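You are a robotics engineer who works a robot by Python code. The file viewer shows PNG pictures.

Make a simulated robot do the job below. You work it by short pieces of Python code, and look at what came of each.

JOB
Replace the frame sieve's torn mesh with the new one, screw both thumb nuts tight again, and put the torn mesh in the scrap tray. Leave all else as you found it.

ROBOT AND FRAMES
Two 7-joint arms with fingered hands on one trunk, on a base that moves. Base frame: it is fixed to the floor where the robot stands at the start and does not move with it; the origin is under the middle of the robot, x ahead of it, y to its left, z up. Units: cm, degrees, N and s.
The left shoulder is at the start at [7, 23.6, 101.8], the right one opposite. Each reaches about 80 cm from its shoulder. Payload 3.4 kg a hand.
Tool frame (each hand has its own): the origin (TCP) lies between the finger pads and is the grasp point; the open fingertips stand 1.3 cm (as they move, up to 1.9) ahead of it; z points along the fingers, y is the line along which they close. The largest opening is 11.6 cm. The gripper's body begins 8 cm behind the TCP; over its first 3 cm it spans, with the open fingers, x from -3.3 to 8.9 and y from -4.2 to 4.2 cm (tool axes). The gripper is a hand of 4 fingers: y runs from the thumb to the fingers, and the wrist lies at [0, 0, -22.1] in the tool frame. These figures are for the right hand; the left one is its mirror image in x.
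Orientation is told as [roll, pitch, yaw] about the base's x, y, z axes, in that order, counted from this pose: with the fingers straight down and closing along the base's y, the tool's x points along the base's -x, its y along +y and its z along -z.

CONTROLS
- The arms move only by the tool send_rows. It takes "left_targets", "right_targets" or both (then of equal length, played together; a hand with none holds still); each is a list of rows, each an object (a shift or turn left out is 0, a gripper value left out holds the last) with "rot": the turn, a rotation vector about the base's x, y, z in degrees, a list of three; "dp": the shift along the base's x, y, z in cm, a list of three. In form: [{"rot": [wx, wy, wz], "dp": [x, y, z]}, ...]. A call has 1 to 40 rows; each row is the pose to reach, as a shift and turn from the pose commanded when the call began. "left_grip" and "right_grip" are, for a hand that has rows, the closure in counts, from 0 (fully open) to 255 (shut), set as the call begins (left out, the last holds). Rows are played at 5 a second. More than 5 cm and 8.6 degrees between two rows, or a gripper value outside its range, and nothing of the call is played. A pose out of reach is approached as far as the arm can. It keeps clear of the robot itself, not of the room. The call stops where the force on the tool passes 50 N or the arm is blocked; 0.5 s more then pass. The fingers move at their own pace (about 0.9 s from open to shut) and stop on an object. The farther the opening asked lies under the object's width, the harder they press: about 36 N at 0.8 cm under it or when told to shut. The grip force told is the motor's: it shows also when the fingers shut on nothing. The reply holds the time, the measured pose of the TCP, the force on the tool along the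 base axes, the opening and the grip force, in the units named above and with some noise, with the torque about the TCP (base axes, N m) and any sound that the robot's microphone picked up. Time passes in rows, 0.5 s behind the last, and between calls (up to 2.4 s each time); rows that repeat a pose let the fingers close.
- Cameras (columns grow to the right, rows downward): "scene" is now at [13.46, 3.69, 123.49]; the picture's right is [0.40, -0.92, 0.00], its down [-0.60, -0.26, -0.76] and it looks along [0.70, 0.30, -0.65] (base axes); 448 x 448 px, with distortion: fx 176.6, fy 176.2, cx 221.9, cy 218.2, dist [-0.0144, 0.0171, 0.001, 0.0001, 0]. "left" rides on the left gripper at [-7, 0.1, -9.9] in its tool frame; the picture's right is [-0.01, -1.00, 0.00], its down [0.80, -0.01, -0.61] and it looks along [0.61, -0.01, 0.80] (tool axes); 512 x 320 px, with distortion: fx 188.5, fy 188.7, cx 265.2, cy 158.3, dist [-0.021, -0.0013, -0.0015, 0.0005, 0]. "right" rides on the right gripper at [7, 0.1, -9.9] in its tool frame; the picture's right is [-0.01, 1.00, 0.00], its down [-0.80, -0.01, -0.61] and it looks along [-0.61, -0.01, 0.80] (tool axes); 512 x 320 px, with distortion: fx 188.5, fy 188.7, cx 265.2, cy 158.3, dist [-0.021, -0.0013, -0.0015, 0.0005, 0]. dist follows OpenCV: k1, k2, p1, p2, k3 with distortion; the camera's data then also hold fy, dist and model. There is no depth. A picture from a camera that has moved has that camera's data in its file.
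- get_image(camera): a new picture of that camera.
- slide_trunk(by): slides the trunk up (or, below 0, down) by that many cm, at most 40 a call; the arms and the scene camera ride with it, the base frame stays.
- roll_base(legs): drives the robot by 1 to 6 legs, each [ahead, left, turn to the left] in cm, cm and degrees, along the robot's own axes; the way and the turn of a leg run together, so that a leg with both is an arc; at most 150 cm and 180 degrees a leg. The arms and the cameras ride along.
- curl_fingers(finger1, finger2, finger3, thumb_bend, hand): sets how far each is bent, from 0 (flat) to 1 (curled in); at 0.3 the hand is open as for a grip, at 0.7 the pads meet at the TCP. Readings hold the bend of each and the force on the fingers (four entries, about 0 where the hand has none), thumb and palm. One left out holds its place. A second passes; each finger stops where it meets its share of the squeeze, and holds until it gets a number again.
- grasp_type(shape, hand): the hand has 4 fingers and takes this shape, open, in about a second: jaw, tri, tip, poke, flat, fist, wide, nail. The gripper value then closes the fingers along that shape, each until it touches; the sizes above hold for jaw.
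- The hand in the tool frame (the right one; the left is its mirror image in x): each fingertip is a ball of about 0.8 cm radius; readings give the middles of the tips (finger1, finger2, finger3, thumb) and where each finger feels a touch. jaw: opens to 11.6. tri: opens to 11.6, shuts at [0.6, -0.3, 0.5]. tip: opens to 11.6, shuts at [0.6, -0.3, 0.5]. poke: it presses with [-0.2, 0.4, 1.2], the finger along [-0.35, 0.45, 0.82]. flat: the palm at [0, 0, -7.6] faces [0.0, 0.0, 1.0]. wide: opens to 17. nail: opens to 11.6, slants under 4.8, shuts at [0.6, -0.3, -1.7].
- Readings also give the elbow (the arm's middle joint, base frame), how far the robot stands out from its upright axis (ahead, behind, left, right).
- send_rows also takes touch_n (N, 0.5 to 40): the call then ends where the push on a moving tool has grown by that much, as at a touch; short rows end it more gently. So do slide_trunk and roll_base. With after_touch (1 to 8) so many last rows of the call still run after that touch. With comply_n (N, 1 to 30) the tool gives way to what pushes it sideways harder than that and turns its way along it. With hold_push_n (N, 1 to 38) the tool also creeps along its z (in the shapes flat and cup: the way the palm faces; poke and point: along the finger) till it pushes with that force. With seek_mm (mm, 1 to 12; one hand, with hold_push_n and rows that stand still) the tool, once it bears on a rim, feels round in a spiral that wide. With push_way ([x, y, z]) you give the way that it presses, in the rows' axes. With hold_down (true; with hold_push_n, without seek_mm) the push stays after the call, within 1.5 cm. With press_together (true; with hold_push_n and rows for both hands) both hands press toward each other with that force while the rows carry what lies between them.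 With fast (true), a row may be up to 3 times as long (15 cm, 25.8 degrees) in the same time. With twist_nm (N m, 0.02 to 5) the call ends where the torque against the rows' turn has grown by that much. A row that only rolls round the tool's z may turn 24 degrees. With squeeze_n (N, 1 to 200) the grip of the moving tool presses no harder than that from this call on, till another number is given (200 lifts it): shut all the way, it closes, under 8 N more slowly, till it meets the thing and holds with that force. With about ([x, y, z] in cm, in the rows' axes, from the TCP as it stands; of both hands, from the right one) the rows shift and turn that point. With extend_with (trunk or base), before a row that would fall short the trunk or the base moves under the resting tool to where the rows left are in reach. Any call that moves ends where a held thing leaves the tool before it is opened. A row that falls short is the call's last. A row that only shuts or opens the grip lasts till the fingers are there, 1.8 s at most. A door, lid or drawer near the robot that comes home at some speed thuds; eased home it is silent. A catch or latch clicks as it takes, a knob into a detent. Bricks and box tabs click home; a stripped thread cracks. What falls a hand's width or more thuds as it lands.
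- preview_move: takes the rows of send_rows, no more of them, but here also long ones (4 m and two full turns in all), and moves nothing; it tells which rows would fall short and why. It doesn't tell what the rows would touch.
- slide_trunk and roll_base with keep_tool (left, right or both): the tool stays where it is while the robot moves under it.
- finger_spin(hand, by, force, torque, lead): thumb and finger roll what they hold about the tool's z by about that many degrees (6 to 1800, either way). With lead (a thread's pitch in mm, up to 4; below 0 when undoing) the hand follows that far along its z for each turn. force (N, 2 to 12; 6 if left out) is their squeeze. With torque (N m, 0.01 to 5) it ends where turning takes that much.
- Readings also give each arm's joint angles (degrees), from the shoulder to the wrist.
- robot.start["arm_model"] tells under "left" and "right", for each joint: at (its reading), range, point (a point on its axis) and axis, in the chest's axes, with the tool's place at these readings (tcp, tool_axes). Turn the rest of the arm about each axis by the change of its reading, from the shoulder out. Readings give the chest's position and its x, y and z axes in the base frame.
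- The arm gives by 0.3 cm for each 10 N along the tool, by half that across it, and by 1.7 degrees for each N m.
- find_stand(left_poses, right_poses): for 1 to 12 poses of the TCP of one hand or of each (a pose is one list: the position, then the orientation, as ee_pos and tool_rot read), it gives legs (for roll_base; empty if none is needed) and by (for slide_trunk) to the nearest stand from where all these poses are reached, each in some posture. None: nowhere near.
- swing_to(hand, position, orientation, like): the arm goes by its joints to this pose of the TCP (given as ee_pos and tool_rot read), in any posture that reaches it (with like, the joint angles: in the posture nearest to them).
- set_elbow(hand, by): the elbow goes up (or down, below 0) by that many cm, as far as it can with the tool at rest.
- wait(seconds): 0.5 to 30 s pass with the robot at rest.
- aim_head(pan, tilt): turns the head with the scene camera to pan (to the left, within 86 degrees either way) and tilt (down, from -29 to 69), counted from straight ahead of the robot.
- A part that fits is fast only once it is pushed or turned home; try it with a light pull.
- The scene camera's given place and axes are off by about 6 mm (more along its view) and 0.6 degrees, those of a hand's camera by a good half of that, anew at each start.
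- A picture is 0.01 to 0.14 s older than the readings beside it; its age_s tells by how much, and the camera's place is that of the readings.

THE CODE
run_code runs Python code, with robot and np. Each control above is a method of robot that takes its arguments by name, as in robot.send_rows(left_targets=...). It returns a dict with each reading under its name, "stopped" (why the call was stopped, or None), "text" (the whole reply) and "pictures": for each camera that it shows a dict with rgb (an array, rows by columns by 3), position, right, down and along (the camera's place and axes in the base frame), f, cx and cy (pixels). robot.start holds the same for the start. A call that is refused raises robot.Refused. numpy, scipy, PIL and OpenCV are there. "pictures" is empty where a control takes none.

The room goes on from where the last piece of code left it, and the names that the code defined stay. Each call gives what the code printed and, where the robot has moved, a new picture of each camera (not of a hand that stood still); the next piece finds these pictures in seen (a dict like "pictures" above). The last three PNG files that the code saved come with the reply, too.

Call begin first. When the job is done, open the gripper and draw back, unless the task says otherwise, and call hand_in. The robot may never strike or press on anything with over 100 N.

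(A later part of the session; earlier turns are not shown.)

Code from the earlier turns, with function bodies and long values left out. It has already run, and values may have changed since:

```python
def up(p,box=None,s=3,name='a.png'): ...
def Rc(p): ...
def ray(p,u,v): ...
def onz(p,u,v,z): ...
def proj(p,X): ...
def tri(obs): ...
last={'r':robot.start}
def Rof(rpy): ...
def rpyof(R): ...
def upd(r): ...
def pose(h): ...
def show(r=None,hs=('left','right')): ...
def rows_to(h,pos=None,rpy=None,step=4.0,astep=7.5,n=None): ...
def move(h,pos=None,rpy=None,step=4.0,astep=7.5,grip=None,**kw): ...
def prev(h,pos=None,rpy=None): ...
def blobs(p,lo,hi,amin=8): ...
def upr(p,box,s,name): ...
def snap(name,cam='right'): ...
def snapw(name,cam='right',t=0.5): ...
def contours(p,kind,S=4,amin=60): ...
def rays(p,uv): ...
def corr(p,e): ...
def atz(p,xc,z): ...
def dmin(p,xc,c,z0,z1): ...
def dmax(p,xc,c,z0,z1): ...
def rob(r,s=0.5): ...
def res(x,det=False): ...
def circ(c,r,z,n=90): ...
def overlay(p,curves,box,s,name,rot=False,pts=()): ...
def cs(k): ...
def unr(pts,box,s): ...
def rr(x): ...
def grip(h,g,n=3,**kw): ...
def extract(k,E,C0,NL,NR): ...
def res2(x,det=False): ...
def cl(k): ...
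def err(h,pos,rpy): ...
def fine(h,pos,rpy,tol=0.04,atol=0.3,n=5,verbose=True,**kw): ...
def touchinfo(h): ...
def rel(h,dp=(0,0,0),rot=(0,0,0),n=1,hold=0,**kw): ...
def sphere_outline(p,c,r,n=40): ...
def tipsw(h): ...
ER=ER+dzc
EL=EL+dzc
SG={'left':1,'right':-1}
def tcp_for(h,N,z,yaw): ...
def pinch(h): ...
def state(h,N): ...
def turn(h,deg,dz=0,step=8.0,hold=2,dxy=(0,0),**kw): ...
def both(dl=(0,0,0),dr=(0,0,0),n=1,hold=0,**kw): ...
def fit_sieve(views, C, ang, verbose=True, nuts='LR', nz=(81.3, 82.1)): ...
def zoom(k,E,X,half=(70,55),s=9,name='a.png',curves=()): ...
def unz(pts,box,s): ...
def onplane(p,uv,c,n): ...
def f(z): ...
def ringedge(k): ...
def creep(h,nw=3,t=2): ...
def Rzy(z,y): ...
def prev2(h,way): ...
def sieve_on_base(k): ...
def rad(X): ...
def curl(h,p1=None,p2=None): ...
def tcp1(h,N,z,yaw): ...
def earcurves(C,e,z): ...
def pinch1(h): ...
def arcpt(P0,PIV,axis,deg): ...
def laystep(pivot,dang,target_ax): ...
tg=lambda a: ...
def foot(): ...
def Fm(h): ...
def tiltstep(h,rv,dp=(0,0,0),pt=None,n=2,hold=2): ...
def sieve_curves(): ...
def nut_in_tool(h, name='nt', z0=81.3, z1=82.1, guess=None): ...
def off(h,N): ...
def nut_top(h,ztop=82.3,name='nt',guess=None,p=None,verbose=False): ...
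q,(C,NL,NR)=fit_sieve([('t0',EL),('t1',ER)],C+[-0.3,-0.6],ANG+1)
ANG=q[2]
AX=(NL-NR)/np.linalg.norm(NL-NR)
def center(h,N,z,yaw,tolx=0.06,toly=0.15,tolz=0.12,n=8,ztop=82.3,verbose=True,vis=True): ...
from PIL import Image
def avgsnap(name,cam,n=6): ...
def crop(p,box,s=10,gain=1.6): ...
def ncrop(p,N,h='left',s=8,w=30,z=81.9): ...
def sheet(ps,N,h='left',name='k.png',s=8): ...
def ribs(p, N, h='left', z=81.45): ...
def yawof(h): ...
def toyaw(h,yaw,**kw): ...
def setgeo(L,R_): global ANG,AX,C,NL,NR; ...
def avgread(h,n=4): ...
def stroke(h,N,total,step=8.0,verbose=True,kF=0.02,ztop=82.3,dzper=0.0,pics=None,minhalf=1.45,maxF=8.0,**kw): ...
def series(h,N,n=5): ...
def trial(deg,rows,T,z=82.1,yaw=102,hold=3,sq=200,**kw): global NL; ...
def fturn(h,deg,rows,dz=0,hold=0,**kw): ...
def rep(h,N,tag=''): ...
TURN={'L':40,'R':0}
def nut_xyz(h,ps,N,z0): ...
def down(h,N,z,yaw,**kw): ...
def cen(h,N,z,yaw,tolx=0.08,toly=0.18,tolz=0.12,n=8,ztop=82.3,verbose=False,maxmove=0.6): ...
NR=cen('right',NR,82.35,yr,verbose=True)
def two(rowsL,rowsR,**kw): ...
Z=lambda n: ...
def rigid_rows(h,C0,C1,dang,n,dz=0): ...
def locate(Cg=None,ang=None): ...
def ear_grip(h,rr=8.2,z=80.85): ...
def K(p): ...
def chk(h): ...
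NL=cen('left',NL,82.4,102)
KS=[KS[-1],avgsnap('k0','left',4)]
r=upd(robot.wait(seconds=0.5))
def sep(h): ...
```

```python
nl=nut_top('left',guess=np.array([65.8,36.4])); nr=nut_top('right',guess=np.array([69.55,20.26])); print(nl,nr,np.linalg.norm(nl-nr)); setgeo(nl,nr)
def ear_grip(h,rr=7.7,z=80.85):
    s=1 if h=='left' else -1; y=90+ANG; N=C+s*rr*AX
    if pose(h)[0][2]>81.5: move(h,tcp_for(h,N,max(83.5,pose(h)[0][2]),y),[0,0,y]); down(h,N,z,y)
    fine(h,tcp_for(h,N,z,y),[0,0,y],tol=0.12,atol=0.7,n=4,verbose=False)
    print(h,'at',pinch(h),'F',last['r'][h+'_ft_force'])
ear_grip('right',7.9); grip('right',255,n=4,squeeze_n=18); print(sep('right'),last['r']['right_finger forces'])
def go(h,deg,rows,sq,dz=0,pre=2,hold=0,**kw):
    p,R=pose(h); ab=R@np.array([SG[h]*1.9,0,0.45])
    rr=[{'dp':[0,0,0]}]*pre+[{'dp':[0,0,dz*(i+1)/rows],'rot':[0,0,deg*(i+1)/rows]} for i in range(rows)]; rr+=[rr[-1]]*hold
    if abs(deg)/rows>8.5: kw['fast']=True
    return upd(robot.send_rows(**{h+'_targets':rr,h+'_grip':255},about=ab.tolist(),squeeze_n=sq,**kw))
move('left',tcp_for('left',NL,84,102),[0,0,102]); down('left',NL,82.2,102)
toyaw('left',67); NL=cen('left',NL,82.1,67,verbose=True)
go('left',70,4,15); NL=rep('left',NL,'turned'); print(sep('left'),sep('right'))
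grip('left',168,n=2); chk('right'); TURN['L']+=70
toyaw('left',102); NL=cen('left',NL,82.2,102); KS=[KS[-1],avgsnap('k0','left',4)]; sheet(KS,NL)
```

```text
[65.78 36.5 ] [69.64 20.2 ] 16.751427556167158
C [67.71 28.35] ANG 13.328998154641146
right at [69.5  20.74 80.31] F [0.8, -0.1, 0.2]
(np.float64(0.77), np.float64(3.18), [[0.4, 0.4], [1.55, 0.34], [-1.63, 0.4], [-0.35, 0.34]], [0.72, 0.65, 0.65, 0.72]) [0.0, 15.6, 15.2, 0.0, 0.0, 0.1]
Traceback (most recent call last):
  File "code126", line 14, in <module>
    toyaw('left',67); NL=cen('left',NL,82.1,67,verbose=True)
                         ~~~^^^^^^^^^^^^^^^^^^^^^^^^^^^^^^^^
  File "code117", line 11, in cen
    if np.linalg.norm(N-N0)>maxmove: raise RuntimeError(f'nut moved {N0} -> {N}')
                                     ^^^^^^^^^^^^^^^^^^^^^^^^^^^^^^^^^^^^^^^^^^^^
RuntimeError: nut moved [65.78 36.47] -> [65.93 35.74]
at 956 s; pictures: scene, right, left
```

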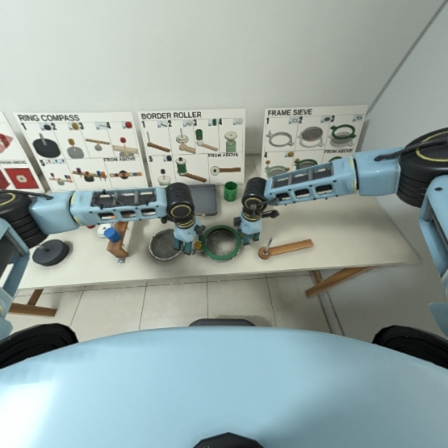

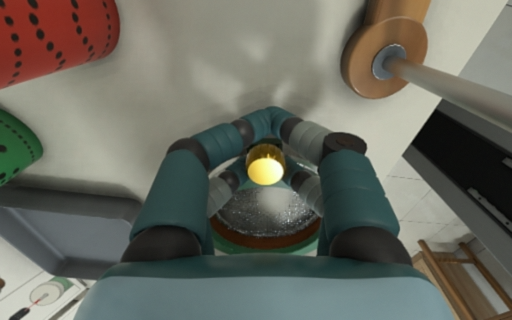

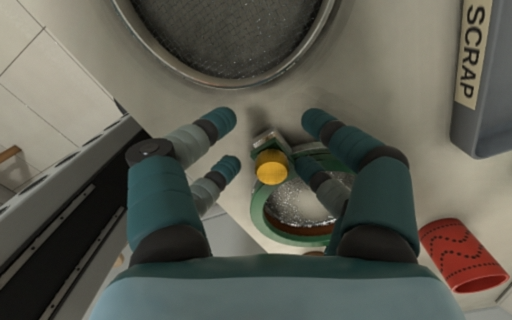

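```python
for i in range(4):
    r=upd(robot.wait(seconds=1.0)); print(nut_top('left',guess=np.array([65.93,35.74])),nut_top('right',guess=NR),r['left_mean force'],r['right_mean force'],r['right_wrist_torque'],sep('right')[:2],r['right_finger forces'],r['left_finger forces'],pose('left')[0],pose('right')[0])
pl=avgsnap('l1','left',4); pr=avgsnap('r1','right',4)
overlay(corr(pl,EL),sieve_curves(),(200,100,380,260),5,'a.png')
overlay(corr(pr,ER),sieve_curves(),(180,100,360,260),5,'b.png')
```

```text
[65.94 35.75] [69.8  19.73] [-0.35, -0.13, 0.94] [-0.39, 0.21, -0.6] [-0.04, -0.02, 0.01] (np.float64(0.69), np.float64(2.72)) [0.1, 14.5, 14.1, 0.0, 0.1, 0.0] [0.0, 0.1, 0.8, 0.0, 0.1, 0.0] [66.39 38.04 82.21] [69.91 18.9  80.78]
[65.94 35.75] [69.8  19.72] [-0.16, 0.06, 0.51] [-0.49, -0.14, -0.61] [0.01, -0.02, 0.01] (np.float64(0.69), np.float64(2.72)) [0.0, 14.5, 14.2, 0.1, 0.0, 0.0] [0.0, 0.1, 0.7, 0.0, 0.0, 0.0] [66.39 38.03 82.21] [69.91 18.9  80.78]
[65.94 35.75] [69.8  19.73] [0.16, 0.05, 0.94] [-0.42, -0.28, -0.41] [-0.02, -0.03, 0.01] (np.float64(0.69), np.float64(2.72)) [0.0, 14.5, 14.0, 0.0, 0.1, 0.0] [0.0, 0.0, 0.7, 0.0, 0.0, 0.0] [66.39 38.03 82.21] [69.91 18.9  80.78]
[65.93 35.75] [69.8  19.73] [0.06, 0.04, 0.62] [-0.74, 0.04, -0.43] [0.0, -0.01, -0.04] (np.float64(0.69), np.float64(2.72)) [0.1, 14.4, 14.1, 0.0, 0.0, 0.1] [0.0, 0.0, 0.7, 0.1, 0.0, 0.1] [66.39 38.03 82.21] [69.91 18.9  80.78]
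at 960 s; pictures: scene, a.png, b.png
```

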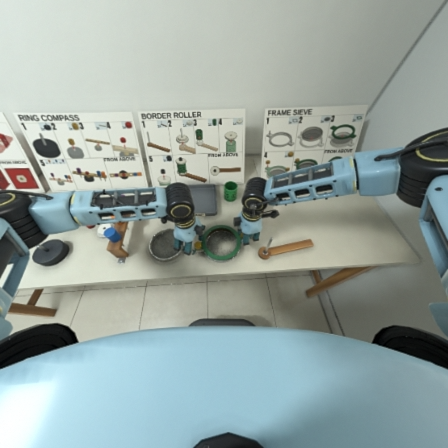

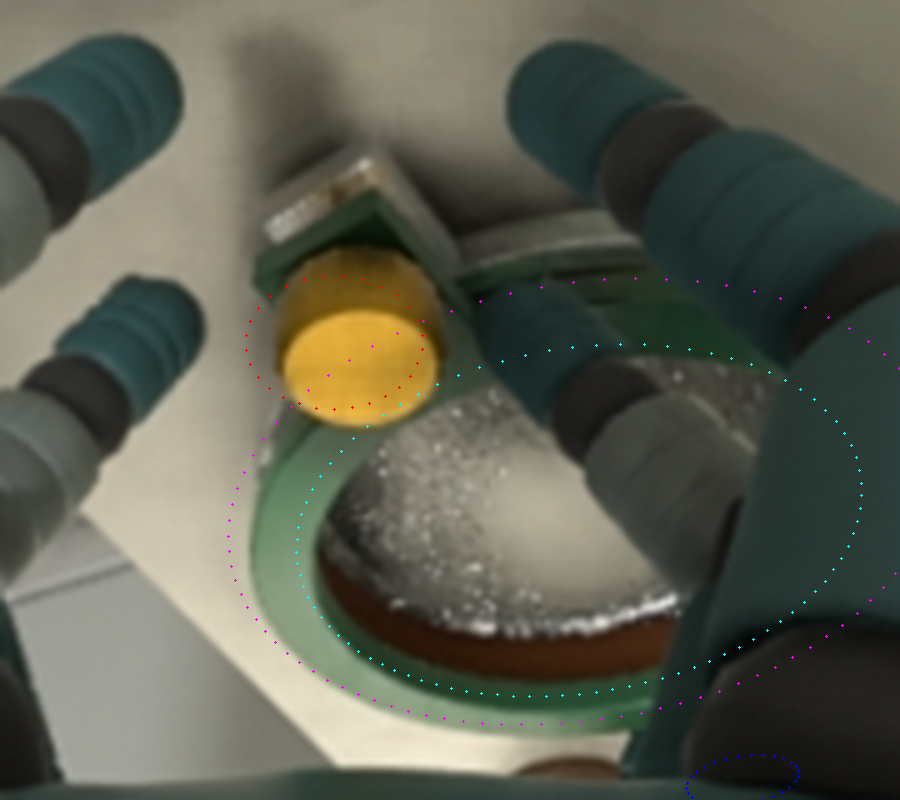

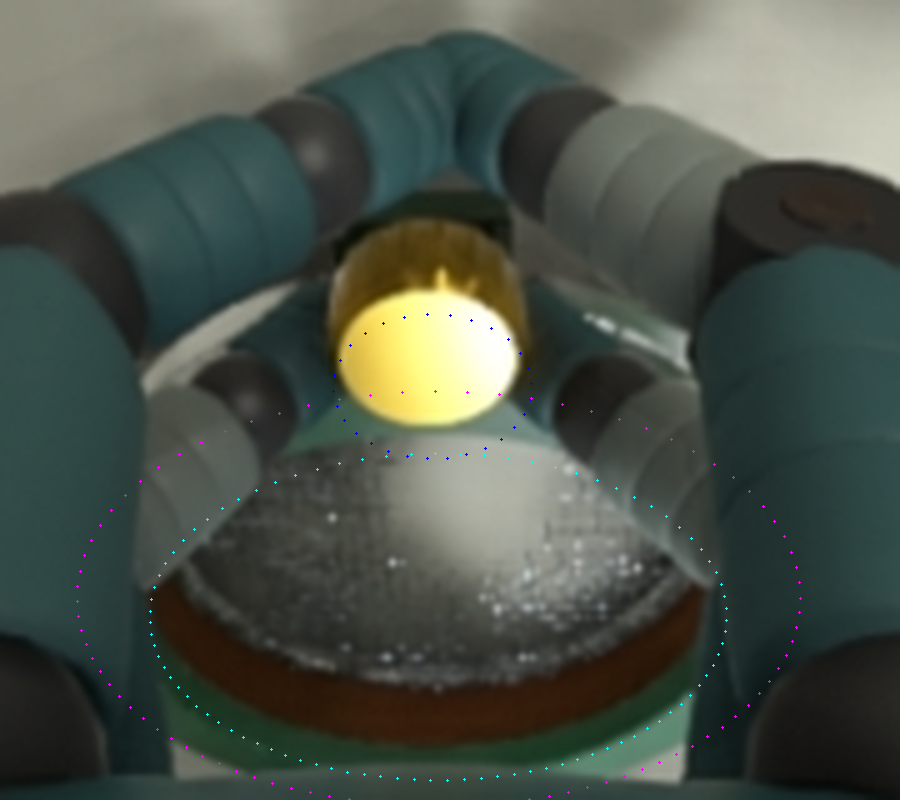

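```python
NL=np.array([65.94,35.75]); NR=np.array([69.8,19.73])
NL=cen('left',NL,82.2,72,verbose=True)
go('left',66,3,18); NL=rep('left',NL,'turned'); print(sep('left'),sep('right'))
grip('left',168,n=2); chk('right'); TURN['L']+=66
toyaw('left',102); NL=cen('left',NL,82.25,102); KS=[KS[-1],avgsnap('k0','left',4)]; sheet(KS,NL); print(NL,nut_top('right',guess=NR))
```

```text
centred 1 off [ 0.04  0.   -0.  ] N [65.95 35.84]
turned yaw 116.1 off [-0.08  0.01] Tz 0.02 Ft [ -2.7   2.1 -11. ] ff [11.9, 11.0] half 0.42 z 82.38 Fo [-0.3, 3.7, 0.3] N [65.95 35.84] stopped in row 5 (left hand): the force on the tool passed its limit at 60 N (the readings are from after the stop); the commanded pose is now the measured one []
(np.float64(1.13), np.float64(0.83), [[0.93, 0.67], [0.49, -0.18], [-0.34, -0.27], [-0.1, 0.2]], [0.69, 0.73, 0.74, 0.73]) (np.float64(0.94), np.float64(2.78), [[0.64, 0.65], [1.34, 0.21], [-1.43, 0.45], [-0.06, 0.03]], [0.7, 0.67, 0.66, 0.75])
[66.21 36.07] [69.91 19.75]
at 968 s; hardest force stop 60 N; pictures: scene, left, k.png
```

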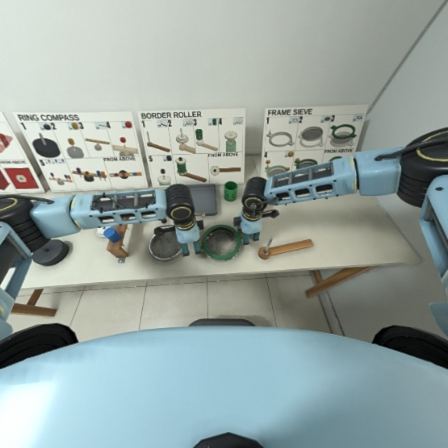

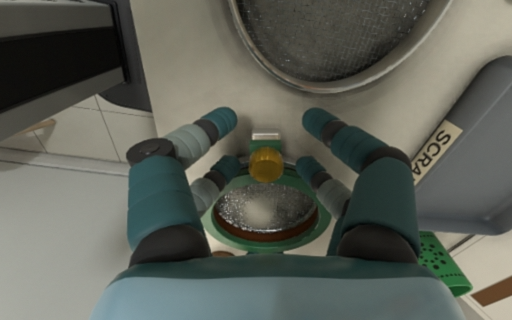

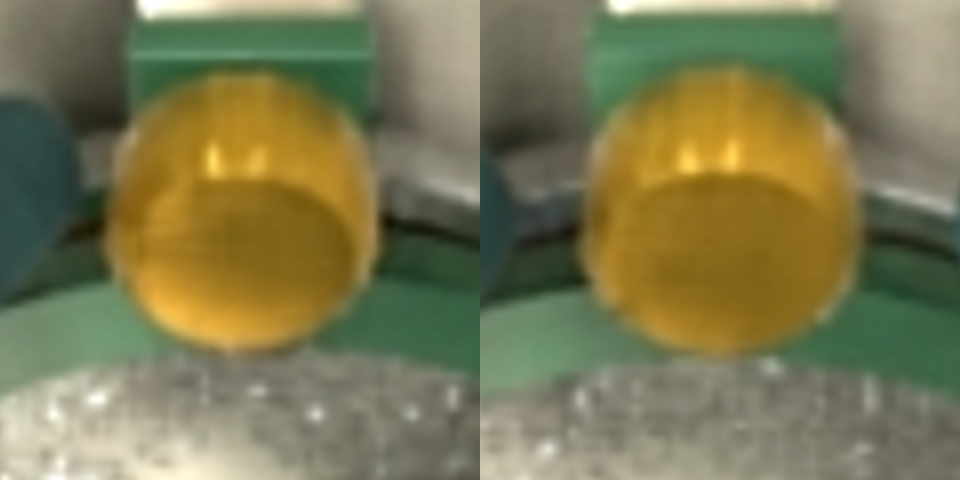

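```python
def log(h,N,tag=''):
    r=last['r']; tp=np.array(r[h+'_fingertips']); p,R=pose(h); t=r.get(h+'_touch'); n_=nut_top(h,guess=N); N=N if n_ is None else n_
    print(f'{tag} yaw {yawof(h):.1f} off {off(h,N)} Tz {r[h+"_wrist_torque"][2]} Ft {(R.T@np.array(r[h+"_ft_force"])).round(1)} ff {r[h+"_finger forces"][1:3]} half {(tp[1,1]-tp[2,1])/2:.2f} tipz {(p[2]-tp[1:3,2]).round(2)} TCPz {p[2]:.2f} p1sep {np.linalg.norm(tp[0]-tp[3]):.2f} touchz {None if not t else [None if a is None else round(p[2]-a[2],2) for a in t[1:3]]}',r['stopped'] or '')
    return N
def look(h,N,yaw=102,z=82.2):
    grip(h,168,n=2); toyaw(h,yaw); N=cen(h,N,z,yaw); KS.append(avgsnap('k0',h,5)); return N
KS=KS[-1:]
NL=cen('left',NL,82.05,98,verbose=True)
grip('left',255,n=4,squeeze_n=10); NL=log('left',NL,'closed')
fturn('left',10,2); NL=log('left',NL,'turned')
NL=look('left',NL); sheet(KS,NL)
```

```text
centred 3 off [-0.02  0.17 -0.  ] N [66.19 36.07]
closed yaw 98.2 off [0.41 0.16] Tz 0.0 Ft [-3.2  0.  -2.4] ff [7.3, 7.5] half 1.38 tipz [81.75 81.77] TCPz 82.09 p1sep 0.85 touchz [np.float64(81.78), np.float64(81.84)] 
turned yaw 107.8 off [ 0.32 -0.11] Tz -0.02 Ft [-3.8 -0.  -2.2] ff [7.2, 6.9] half 1.38 tipz [81.85 81.87] TCPz 82.19 p1sep 0.81 touchz [np.float64(81.87), np.float64(81.91)]
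at 980 s; pictures: scene, left, k.png
```

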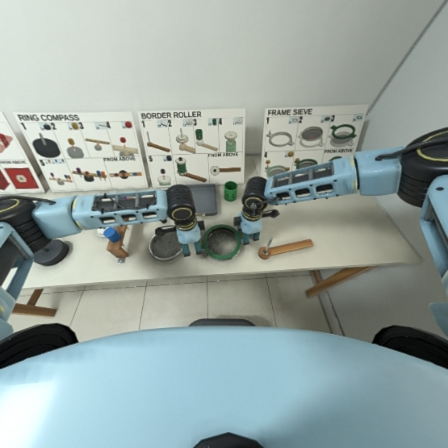

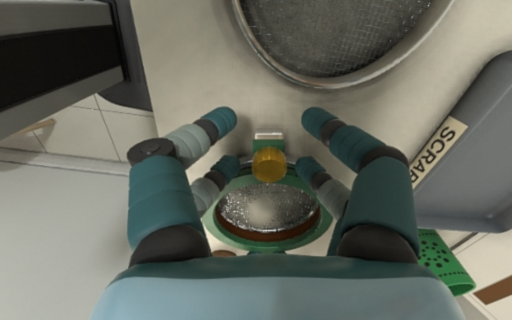

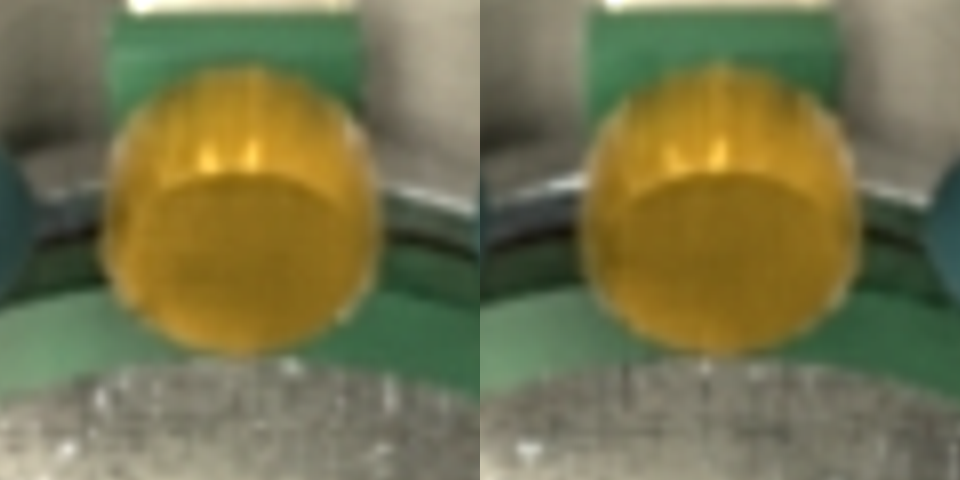

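```python
import time
rel('left',dp=(0,0,3),n=2)
def airtest(tag):
    t0=time.time(); grip('left',255,n=4,squeeze_n=10); s=sep('left'); dt=time.time()-t0
    print(tag,'left air',s[:2],'| right',sep('right')[:2],last['r']['right_finger forces'][1:3],f'wall {dt:.1f}'); grip('left',168,n=2)
airtest('right holding')
grip('right',168,n=3); airtest('right open')
nr=nut_top('right',guess=NR); nl=nut_top('left',guess=NL); print(nl,nr,np.linalg.norm(nl-nr))
NL=nl; down('left',NL,82.2,102); NL=cen('left',NL,82.15,102,verbose=True)
t0=time.time(); grip('left',255,n=4,squeeze_n=10); print(time.time()-t0); NL=log('left',NL,'closed, right open')
grip('left',168,n=2)
```

```text
right holding left air (np.float64(1.06), np.float64(1.07)) | right (np.float64(0.67), np.float64(2.74)) [14.8, 15.2] wall 5.2
right open left air (np.float64(1.09), np.float64(1.07)) | right (np.float64(5.58), np.float64(5.57)) [0.1, 0.0] wall 1.7
[66.29 36.21] [70.01 19.81] 16.815125514670427
 centred 1 off [-0.01  0.03 -0.01] N [66.24 36.07]
5.11075496673584
closed, right open yaw 102.0 off [-0.04 -0.1 ] Tz -0.02 Ft [-0.5  0.2  0.4] ff [8.4, 7.9] half 1.74 tipz [81.74 81.67] TCPz 82.12 p1sep 0.78 touchz [np.float64(81.75), np.float64(81.75)]
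at 996 s; pictures: scene, right, left
```

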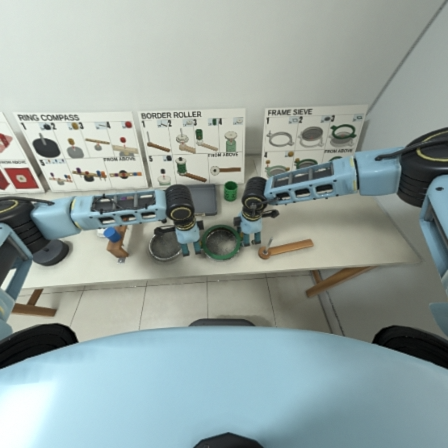

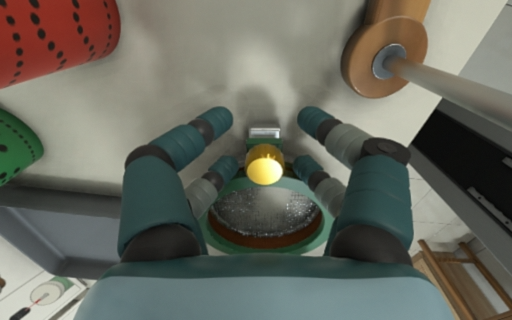

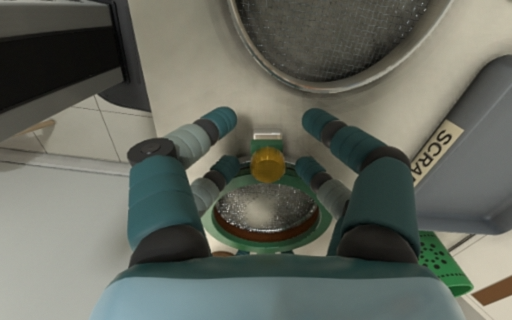

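```python
def brief(h,tag=''):
    r=last['r']; tp=np.array(r[h+'_fingertips']); R=pose(h)[1]
    print(f'{tag} w {r[h+"_width"]} motor {r[h+"_finger_force"]} ff {r[h+"_finger forces"][:4]} half {(tp[1,1]-tp[2,1])/2:.2f} tz {tp[1:3,2]} p1sep {np.linalg.norm(tp[0]-tp[3]):.2f} Ft {(R.T@np.array(r[h+"_ft_force"])).round(1)} T {r[h+"_wrist_torque"]}',r['stopped'] or '')
NL=cen('left',NL,82.15,102,tolx=0.05,verbose=True)
for g in (190,198,206,214):
    t0=time.time(); grip('left',g,n=3,squeeze_n=200); brief('left',f'g{g} wall {time.time()-t0:.1f}')
    n_=nut_top('left',guess=NL); print('    off',off('left',n_))
    if abs(off('left',n_)[0])>0.4: break
for i in range(3):
    upd(robot.wait(seconds=0.5)); brief('left','wait')
print('    off',off('left',nut_top('left',guess=NL)))
grip('left',168,n=2)
```

```text
centred 5 off [ 0.02 -0.15 -0.02] N [66.33 36.2 ]
g190 wall 1.8 w 2.95 motor 0.1 ff [0.0, 0.0, 0.0, 0.0] half 2.38 tz [0.47 0.56] p1sep 4.55 Ft [-0.4  0.   1. ] T [-0.02, 0.0, 0.01] 
    off [ 0.04 -0.18]
g198 wall 1.5 w 2.59 motor 0.1 ff [0.0, 0.0, 0.0, 0.0] half 2.08 tz [0.5  0.53] p1sep 4.18 Ft [-0.5 -0.  -0.7] T [0.03, -0.01, -0.03] 
    off [ 0.06 -0.16]
g206 wall 2.7 w 2.2 motor 0.0 ff [0.0, 0.6, 0.7, 0.0] half 2.02 tz [0.44 0.39] p1sep 3.79 Ft [-0.3 -0.3  0.4] T [0.02, 0.04, -0.02] 
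    off [ 0.06 -0.19]
g214 wall 3.2 w 1.87 motor 0.0 ff [0.1, 1.5, 1.5, 0.0] half 1.91 tz [0.6  0.49] p1sep 3.37 Ft [ 0.3 -0.1 -1.7] T [-0.05, -0.01, 0.03] 
    off [ 0.23 -0.04]
wait w 1.96 motor 0.0 ff [0.0, 2.5, 2.5, 0.0] half 1.91 tz [0.6  0.49] p1sep 3.44 Ft [ 0.5  0.  -0.6] T [-0.01, -0.03, -0.03] 
wait w 1.98 motor 0.0 ff [0.0, 3.3, 3.2, 0.0] half 1.91 tz [0.6  0.49] p1sep 3.44 Ft [-1.4 -0.7 -0. ] T [0.01, 0.01, -0.02] 
wait w 1.99 motor 0.1 ff [0.1, 3.6, 3.3, 0.0] half 1.91 tz [0.6  0.49] p1sep 3.44 Ft [-0.3  0.1 -0.4] T [-0.01, -0.03, -0.02] 
    off [ 0.26 -0.03]
at 1006 s; pictures: scene
```

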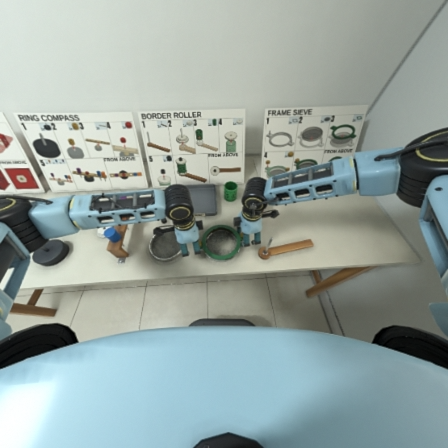

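```python
nr=nut_top('right',guess=NR); nl=nut_top('left',guess=NL); print(nl,nr,np.linalg.norm(nl-nr)); setgeo(nl,nr)
ear_grip('right',7.6)
for g in (205,215,222,229):
    t0=time.time(); grip('right',g,n=2,squeeze_n=200); brief('right',f'g{g} wall {time.time()-t0:.1f}')
    for i in range(2):
        upd(robot.wait(seconds=1.0)); brief('right','   wait')
    print('    ',nut_top('right',guess=NR),nut_top('left',guess=NL))
```

```text
[66.33 35.96] [70.01 19.74] 16.63171852220324
C [68.17 27.85] ANG 12.782226620799849
right at [69.93 20.48 80.3 ] F [0.3, -0.1, -0.3]
g205 wall 2.1 w 2.15 motor 0.1 ff [0.0, 0.1, 0.0, 0.1] half 2.11 tz [0.5  0.58] p1sep 3.68 Ft [ 0.3 -0.7  0.2] T [0.0, 0.0, 0.0] 
   wait w 2.14 motor 0.0 ff [0.0, 0.2, 0.0, 0.1] half 2.03 tz [0.49 0.37] p1sep 3.68 Ft [0.1 0.4 0.3] T [0.0, -0.05, 0.0] 
   wait w 2.14 motor 0.0 ff [0.1, 0.3, 0.1, 0.0] half 2.03 tz [0.49 0.37] p1sep 3.68 Ft [0.1 0.  0.2] T [0.03, -0.02, -0.01] 
     [70.06 19.83] [66.31 35.89]
g215 wall 2.1 w 1.86 motor 0.1 ff [0.1, 0.1, 0.0, 0.0] half 1.77 tz [0.52 0.49] p1sep 3.34 Ft [ 0.3  0.4 -0.6] T [-0.02, -0.01, 0.0] 
   wait w 1.87 motor 0.0 ff [0.0, 0.3, 0.2, 0.0] half 1.71 tz [0.5  0.58] p1sep 3.44 Ft [ 0.1 -0.4 -0.4] T [0.03, -0.01, -0.02] 
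   wait w 1.87 motor 0.0 ff [0.0, 0.3, 0.3, 0.0] half 1.71 tz [0.5  0.58] p1sep 3.44 Ft [ 0.3 -0.1 -0. ] T [0.0, 0.02, 0.0] 
     [70.18 19.51] [66.45 35.6 ]
g222 wall 1.9 w 1.5 motor 0.1 ff [0.0, 1.1, 1.5, 0.1] half 1.71 tz [0.5  0.58] p1sep 2.64 Ft [ 0.4 -0.  -1.2] T [-0.02, 0.0, 0.05] 
   wait w 1.51 motor 0.1 ff [0.2, 1.8, 1.9, 0.0] half 1.71 tz [0.5  0.58] p1sep 2.96 Ft [ 0.2  0.3 -0.7] T [0.0, 0.0, 0.01] 
   wait w 1.48 motor 0.1 ff [0.1, 2.4, 2.9, 0.0] half 1.60 tz [0.49 0.56] p1sep 2.96 Ft [ 0.4  0.5 -0.5] T [0.01, -0.03, -0.01] 
     [70.19 19.51] [66.45 35.6 ]
g229 wall 2.2 w 1.19 motor 0.0 ff [0.0, 2.0, 2.1, 0.0] half 1.77 tz [0.52 0.64] p1sep 2.66 Ft [ 0.1  0.  -0.7] T [0.01, -0.02, 0.04] 
   wait w 1.18 motor 0.1 ff [0.1, 4.4, 4.8, 0.0] half 1.56 tz [0.52 0.49] p1sep 2.81 Ft [ 0.4 -0.3 -0.8] T [0.02, 0.01, -0.05] 
   wait w 1.18 motor 0.0 ff [0.1, 6.4, 6.5, 0.0] half 1.56 tz [0.52 0.49] p1sep 2.81 Ft [ 0.4 -0.6 -0.5] T [0.03, 0.03, 0.01] 
     [70.17 19.5 ] [66.46 35.6 ]
at 1019 s; pictures: scene, right
```

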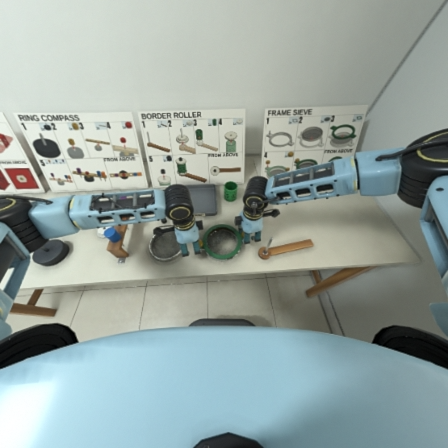

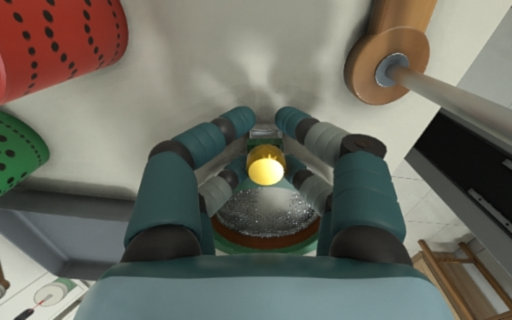

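```python
brief('right','R')
NL=cen('left',np.array([66.46,35.6]),82.1,102,tolx=0.05,verbose=True)
PS=[avgsnap('st','left',2)]
grip('left',255,n=2,squeeze_n=10)
for i in range(5):
    brief('left',f'L{i}'); PS.append(avgsnap('st','left',2)); n_=nut_top('left',p=PS[-1],guess=NL); print('     off',off('left',n_),'N',n_,'z',pose('left')[0][2],last['r'].get('left_touch'))
    if abs(off('left',n_)[0])>0.55: break
    upd(robot.wait(seconds=0.7))
brief('right','R')
grip('left',168,n=2)
W=Image.new('RGB',(1200,800))
for i,p in enumerate(PS[:6]): W.paste(crop(p,(215,100,315,200),s=4),((i%3)*400,(i//3)*400))
W.save('k.png')
```

```text
R w 1.18 motor 0.0 ff [0.1, 6.4, 6.5, 0.0] half 1.56 tz [0.52 0.49] p1sep 2.81 Ft [ 0.4 -0.6 -0.5] T [0.03, 0.03, 0.01] 
 centred 2 off [-0.01  0.07 -0.06] N [66.4  35.74]
L0 w 0.35 motor 9.8 ff [0.1, 7.7, 8.0, 0.0] half 1.89 tz [0.34 0.39] p1sep 1.08 Ft [-1.1 -0.   0.1] T [-0.01, 0.01, 0.0] 
     off [-0.06  0.05] N [66.4  35.82] z 82.03 [None, [1.99, 1.26, 0.37], [1.96, -1.2, 0.37], None]
L1 w 0.35 motor 10.3 ff [0.0, 7.8, 8.1, 0.1] half 1.89 tz [0.34 0.39] p1sep 1.08 Ft [-0.6 -0.6  0.4] T [0.01, 0.0, -0.04] 
     off [-0.06  0.04] N [66.42 35.83] z 82.03 [None, [1.97, 1.23, 0.36], [1.84, -1.16, 0.41], None]
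L2 w 0.35 motor 10.4 ff [0.1, 7.8, 8.1, 0.0] half 1.89 tz [0.34 0.39] p1sep 1.08 Ft [-0.4  0.5 -0.2] T [0.03, 0.03, 0.01] 
     off [-0.07  0.04] N [66.42 35.82] z 82.03 [None, [2.01, 1.25, 0.45], [1.95, -1.24, 0.32], None]
L3 w 0.35 motor 10.0 ff [0.1, 7.8, 8.1, 0.0] half 1.89 tz [0.34 0.39] p1sep 1.08 Ft [-1.4 -0.5  0.2] T [0.02, 0.01, -0.03] 
     off [-0.06  0.05] N [66.4  35.82] z 82.03 [None, [2.06, 1.34, 0.35], [1.92, -1.24, 0.36], None]
L4 w 0.35 motor 9.7 ff [0.1, 7.8, 8.0, 0.0] half 1.89 tz [0.34 0.39] p1sep 1.08 Ft [-1.6 -0.1  1. ] T [0.01, 0.02, -0.02] 
     off [-0.07  0.05] N [66.4  35.82] z 82.03 [None, [1.92, 1.29, 0.38], [1.88, -1.23, 0.43], None]
R w 1.21 motor 0.1 ff [0.0, 18.4, 18.6, 0.0] half 1.50 tz [0.54 0.54] p1sep 2.81 Ft [0.3 0.2 0.9] T [-0.03, 0.03, -0.02]
at 1029 s; pictures: scene, left, k.png
```

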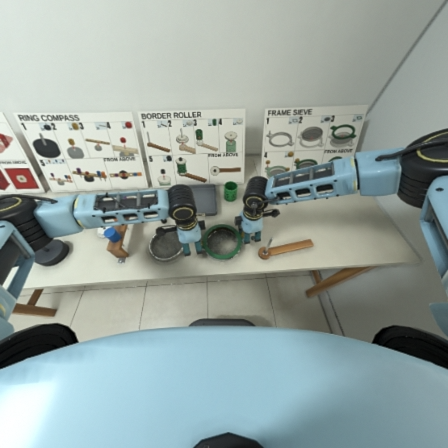

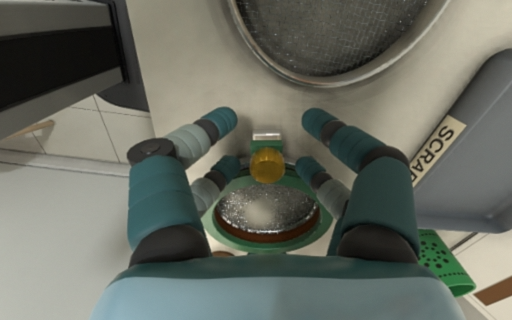

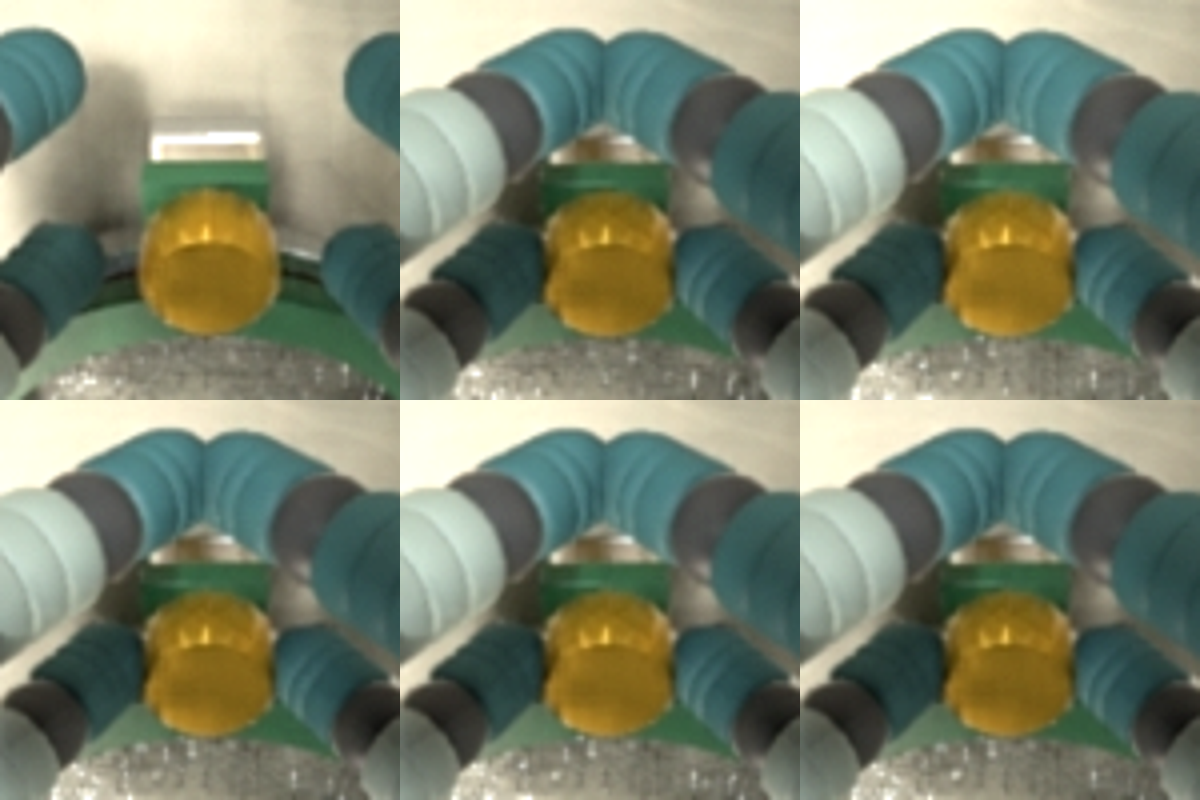

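```python
brief('right','R')
NL=cen('left',np.array([66.41,35.82]),82.08,102,tolx=0.05,verbose=True)
grip('left',226,n=2,squeeze_n=200)
for i in range(8):
    brief('left',f'L{i}'); n_=nut_top('left',guess=NL); print('     off',off('left',n_),'N',n_,'z',pose('left')[0][2],last['r']['left_bend'],'R',last['r']['right_finger forces'][1:3],sep('right')[1])
    if abs(off('left',n_)[0])>0.5: break
    upd(robot.wait(seconds=1.0))
grip('left',168,n=2)
```

```text
R w 1.21 motor 0.1 ff [0.1, 19.2, 19.6, 0.0] half 1.50 tz [0.54 0.54] p1sep 2.81 Ft [-0.8  0.3  0. ] T [0.0, -0.01, 0.0] 
 centred 1 off [-0.04 -0.17 -0.08] N [66.41 35.78]
L0 w 1.31 motor 0.0 ff [0.0, 0.9, 1.0, 0.1] half 1.66 tz [0.68 0.57] p1sep 2.91 Ft [-0.8 -0.5 -0.7] T [-0.03, -0.01, 0.01] 
     off [ 0.2  -0.11] N [66.4  35.54] z 82.01 [0.66, 0.64, 0.64, 0.65] R [17.7, 17.4] 2.69
L1 w 1.4 motor 0.1 ff [0.0, 2.0, 2.1, 0.0] half 1.57 tz [0.52 0.52] p1sep 2.91 Ft [ 0.  -1.5 -0.3] T [0.01, -0.01, 0.02] 
     off [ 0.2  -0.11] N [66.39 35.55] z 81.99 [0.66, 0.64, 0.65, 0.65] R [17.3, 17.0] 2.69
L2 w 1.41 motor 0.0 ff [0.1, 3.1, 2.9, 0.0] half 1.57 tz [0.52 0.52] p1sep 2.91 Ft [-0.8  0.2  1.5] T [0.04, 0.01, -0.02] 
     off [ 0.21 -0.09] N [66.38 35.54] z 81.98 [0.66, 0.65, 0.65, 0.65] R [17.4, 17.2] 2.69
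L3 w 1.34 motor 0.0 ff [0.0, 4.0, 3.7, 0.1] half 1.46 tz [0.53 0.53] p1sep 2.91 Ft [-1.5 -0.2  0.7] T [0.02, 0.0, 0.0] 
     off [ 0.22 -0.11] N [66.38 35.53] z 82.0 [0.66, 0.65, 0.65, 0.65] R [16.9, 16.7] 2.89
L4 w 1.35 motor 0.0 ff [0.1, 4.8, 4.5, 0.1] half 1.46 tz [0.53 0.53] p1sep 2.91 Ft [-2.1  0.8  0.2] T [0.03, 0.0, -0.02] 
     off [ 0.23 -0.12] N [66.4  35.53] z 81.99 [0.66, 0.65, 0.65, 0.65] R [16.7, 16.5] 2.8
L5 w 1.41 motor 0.1 ff [0.0, 4.6, 4.9, 0.1] half 1.50 tz [0.38 0.53] p1sep 2.91 Ft [-2.7 -0.2 -0. ] T [0.01, -0.01, 0.02] 
     off [ 0.49 -0.23] N [66.47 35.43] z 82.05 [0.66, 0.66, 0.66, 0.65] R [15.6, 15.6] 2.82
L6 w 1.33 motor 0.0 ff [0.1, 5.0, 5.3, 0.0] half 1.45 tz [0.48 0.53] p1sep 2.91 Ft [-4.   0.6 -1. ] T [-0.05, 0.01, -0.02] 
     off [ 0.52 -0.23] N [66.46 35.4 ] z 82.07 [0.66, 0.66, 0.65, 0.65] R [15.1, 15.3] 2.82
at 1038 s; pictures: scene
```

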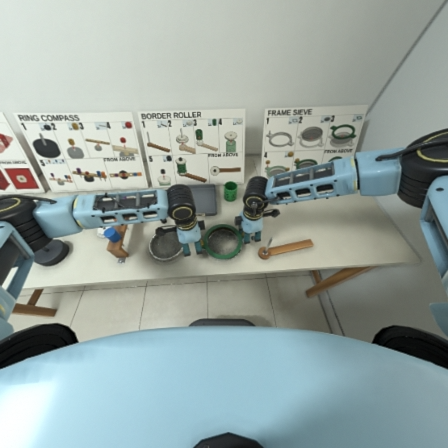

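```python
brief('right','R')
NL=cen('left',np.array([66.41,35.7]),82.08,102,tolx=0.05,verbose=True); print('R nut',nut_top('right',guess=np.array([70.17,19.5])))
PS=[avgsnap('st','left',4)]; PR=[avgsnap('st','right',4)]
grip('left',226,n=2,squeeze_n=200); brief('left','pos'); brief('right','   R'); PS.append(avgsnap('st','left',4)); PR.append(avgsnap('st','right',4)); print(last['r'].get('left_touch'),last['r'].get('right_touch'))
grip('left',168,n=2); brief('right','   R'); PS.append(avgsnap('st','left',4)); PR.append(avgsnap('st','right',4))
NL=cen('left',NL,82.08,102,tolx=0.05,verbose=True)
grip('left',255,n=2,squeeze_n=6); brief('left','255'); brief('right','   R'); PS.append(avgsnap('st','left',4)); PR.append(avgsnap('st','right',4)); print(last['r'].get('left_touch'),last['r'].get('right_touch'))
grip('left',168,n=2)
for nm,L in (('k.png',PS),('k2.png',PR)):
    W=Image.new('RGB',(1200,1200))
    for i,p in enumerate(L): W.paste(crop(p,(215,110,315,210),s=6,gain=1.4),((i%2)*600,(i//2)*600))
    W.save(nm)
```

```text
R w 1.18 motor 0.1 ff [0.0, 15.0, 15.2, 0.0] half 1.41 tz [0.43 0.52] p1sep 2.81 Ft [ 1.1  0.  -0.6] T [-0.01, -0.01, 0.0] 
 centred 3 off [0.05 0.04 0.02] N [66.41 35.39]
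R nut [70.21 19.24]
pos w 1.24 motor 0.1 ff [0.0, 0.0, 0.0, 0.0] half 0.36 tz [-0.12 -0.22] p1sep 0.87 Ft [ -2.8   1.5 -22.5] T [-0.56, -0.11, -0.02] 
   R w 1.15 motor 0.2 ff [0.0, 7.7, 7.4, 0.0] half 1.39 tz [0.52 0.52] p1sep 2.81 Ft [-1.1 -0.2 -0.9] T [-0.11, 0.03, 0.01] 
None [None, [-1.91, 1.26, 0.49], [-1.89, -1.14, 0.52], None]
   R w 1.23 motor 0.0 ff [0.0, 4.5, 7.0, 0.0] half 1.48 tz [0.48 0.53] p1sep 2.81 Ft [-3.3 -0.1  1.4] T [-0.02, -0.01, 0.13] 
Traceback (most recent call last):
  File "code135", line 6, in <module>
    NL=cen('left',NL,82.08,102,tolx=0.05,verbose=True)
  File "code117", line 13, in cen
    if last['r'][h+'_ft_force'][2]>2.5: raise RuntimeError(f'bearing on something {last["r"][h+"_ft_force"]}')
                                        ^^^^^^^^^^^^^^^^^^^^^^^^^^^^^^^^^^^^^^^^^^^^^^^^^^^^^^^^^^^^^^^^^^^^^^
RuntimeError: bearing on something [2.3, -0.8, 17.8]
at 1045 s; pictures: scene, left
```

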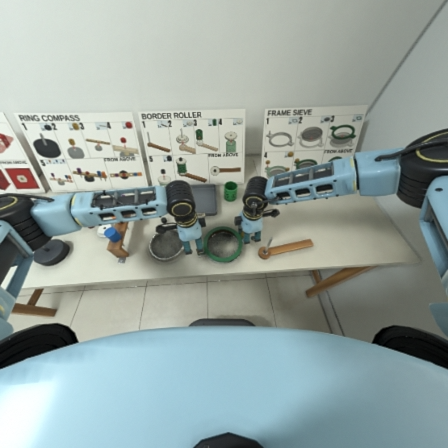

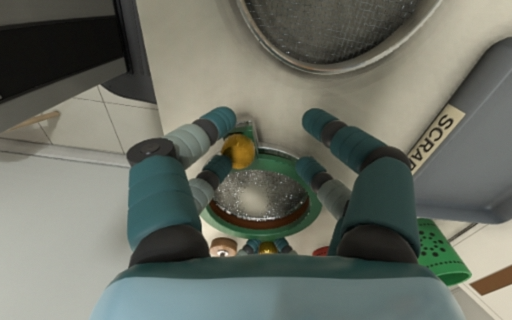

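```python
print(last['r']['text'])
r=rel('left',dp=(0,0,3),n=3,hold=1); brief('left','up'); brief('right','R'); print(pose('left'))
W=Image.new('RGB',(1200,800))
for i,p in enumerate(PS+PR): W.paste(crop(p,(215,110,315,210),s=4,gain=1.4),((i%3)*400,(i//3)*400))
W.save('k.png')
```

```text
clock: 1044.9
left_ee_pos: [66.08, 37.0, 83.21]
left_tool_rot: [1.0, 1.6, 102.1]
left_ft_force: [2.3, -0.8, 17.8]
left_mean force: [3.74, 0.71, 15.26]
left_wrist_torque: [-0.47, 0.5, 0.03]
left_width: 4.19
left_finger_force: 0.1
left_shape: jaw
left_bend: [0.56, 0.52, 0.56, 0.56]
left_finger forces: [0.0, 17.9, 0.0, 0.0, 0.0, 0.0]
left_fingertips: [[-1.99, 2.81, 0.48], [1.84, 3.42, 0.51], [1.88, -2.81, 0.4], [-1.84, -2.84, 0.42]]
left_touch: [-, [1.78, 3.34, 0.99], -, -]
left_joint angles: [69.9, 38.9, -91.2, 112.2, 71.1, -81.7, -93.5]
left_elbow: [55.43, 65.63, 110.06]
right_ee_pos: [70.22, 18.63, 80.83]
right_tool_rot: [-0.1, 0.0, 103.1]
right_ft_force: [-0.6, 3.2, -1.4]
right_mean force: [-0.53, 1.95, 0.17]
right_wrist_torque: [-0.02, -0.01, 0.13]
right_width: 1.23
right_finger_force: 0.0
right_shape: jaw
right_bend: [0.66, 0.65, 0.65, 0.66]
right_finger forces: [0.0, 4.5, 7.0, 0.0, 0.0, 0.0]
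right_fingertips: [[1.86, 1.39, 0.5], [-1.84, 1.47, 0.48], [-1.91, -1.49, 0.53], [1.9, -1.41, 0.29]]
right_touch: [-, [-1.82, 1.23, 0.48], [-1.7, -1.21, 0.26], -]
right_joint angles: [96.5, 23.9, -124.3, 99.2, -88.9, 57.7, 60.2]
right_elbow: [59.68, -4.93, 119.09]
left joints allow a turn about the tool's z of: [80.0, -290.0]
trunk travel left (down, up): [-68.5, 25.5]
robot x, y, heading: [26.63, 26.97, 0.0]
stands out: [49.2, 26.3, 44.6, 39.7]
chest position: [27.04, 27.28, 117.77]
chest axes: [[1.0, 0.0003, -0.0016], [-0.0003, 1.0, -0.0003], [0.0016, 0.0003, 1.0]]
head pan, tilt: [0.1, 55.0]
stops so far: 2, the hardest at 88 N
up w 4.04 motor 0.1 ff [0.1, 0.0, 0.0, 0.0] half 2.76 tz [0.5 0.4] p1sep 5.65 Ft [-0.1 -0.4  0.7] T [0.03, 0.01, -0.02] 
R w 1.2 motor 0.1 ff [0.1, 3.6, 3.0, 0.0] half 1.44 tz [0.48 0.42] p1sep 2.81 Ft [ 0.   0.3 -2.1] T [0.03, 0.0, 0.03] 
(array([65.96, 37.19, 85.07]), array([[ 0.21, -0.98,  0.  ],
       [-0.98, -0.21, -0.  ],
       [ 0.  ,  0.  , -1.  ]]))
at 1046 s; pictures: scene, left, k.png
```

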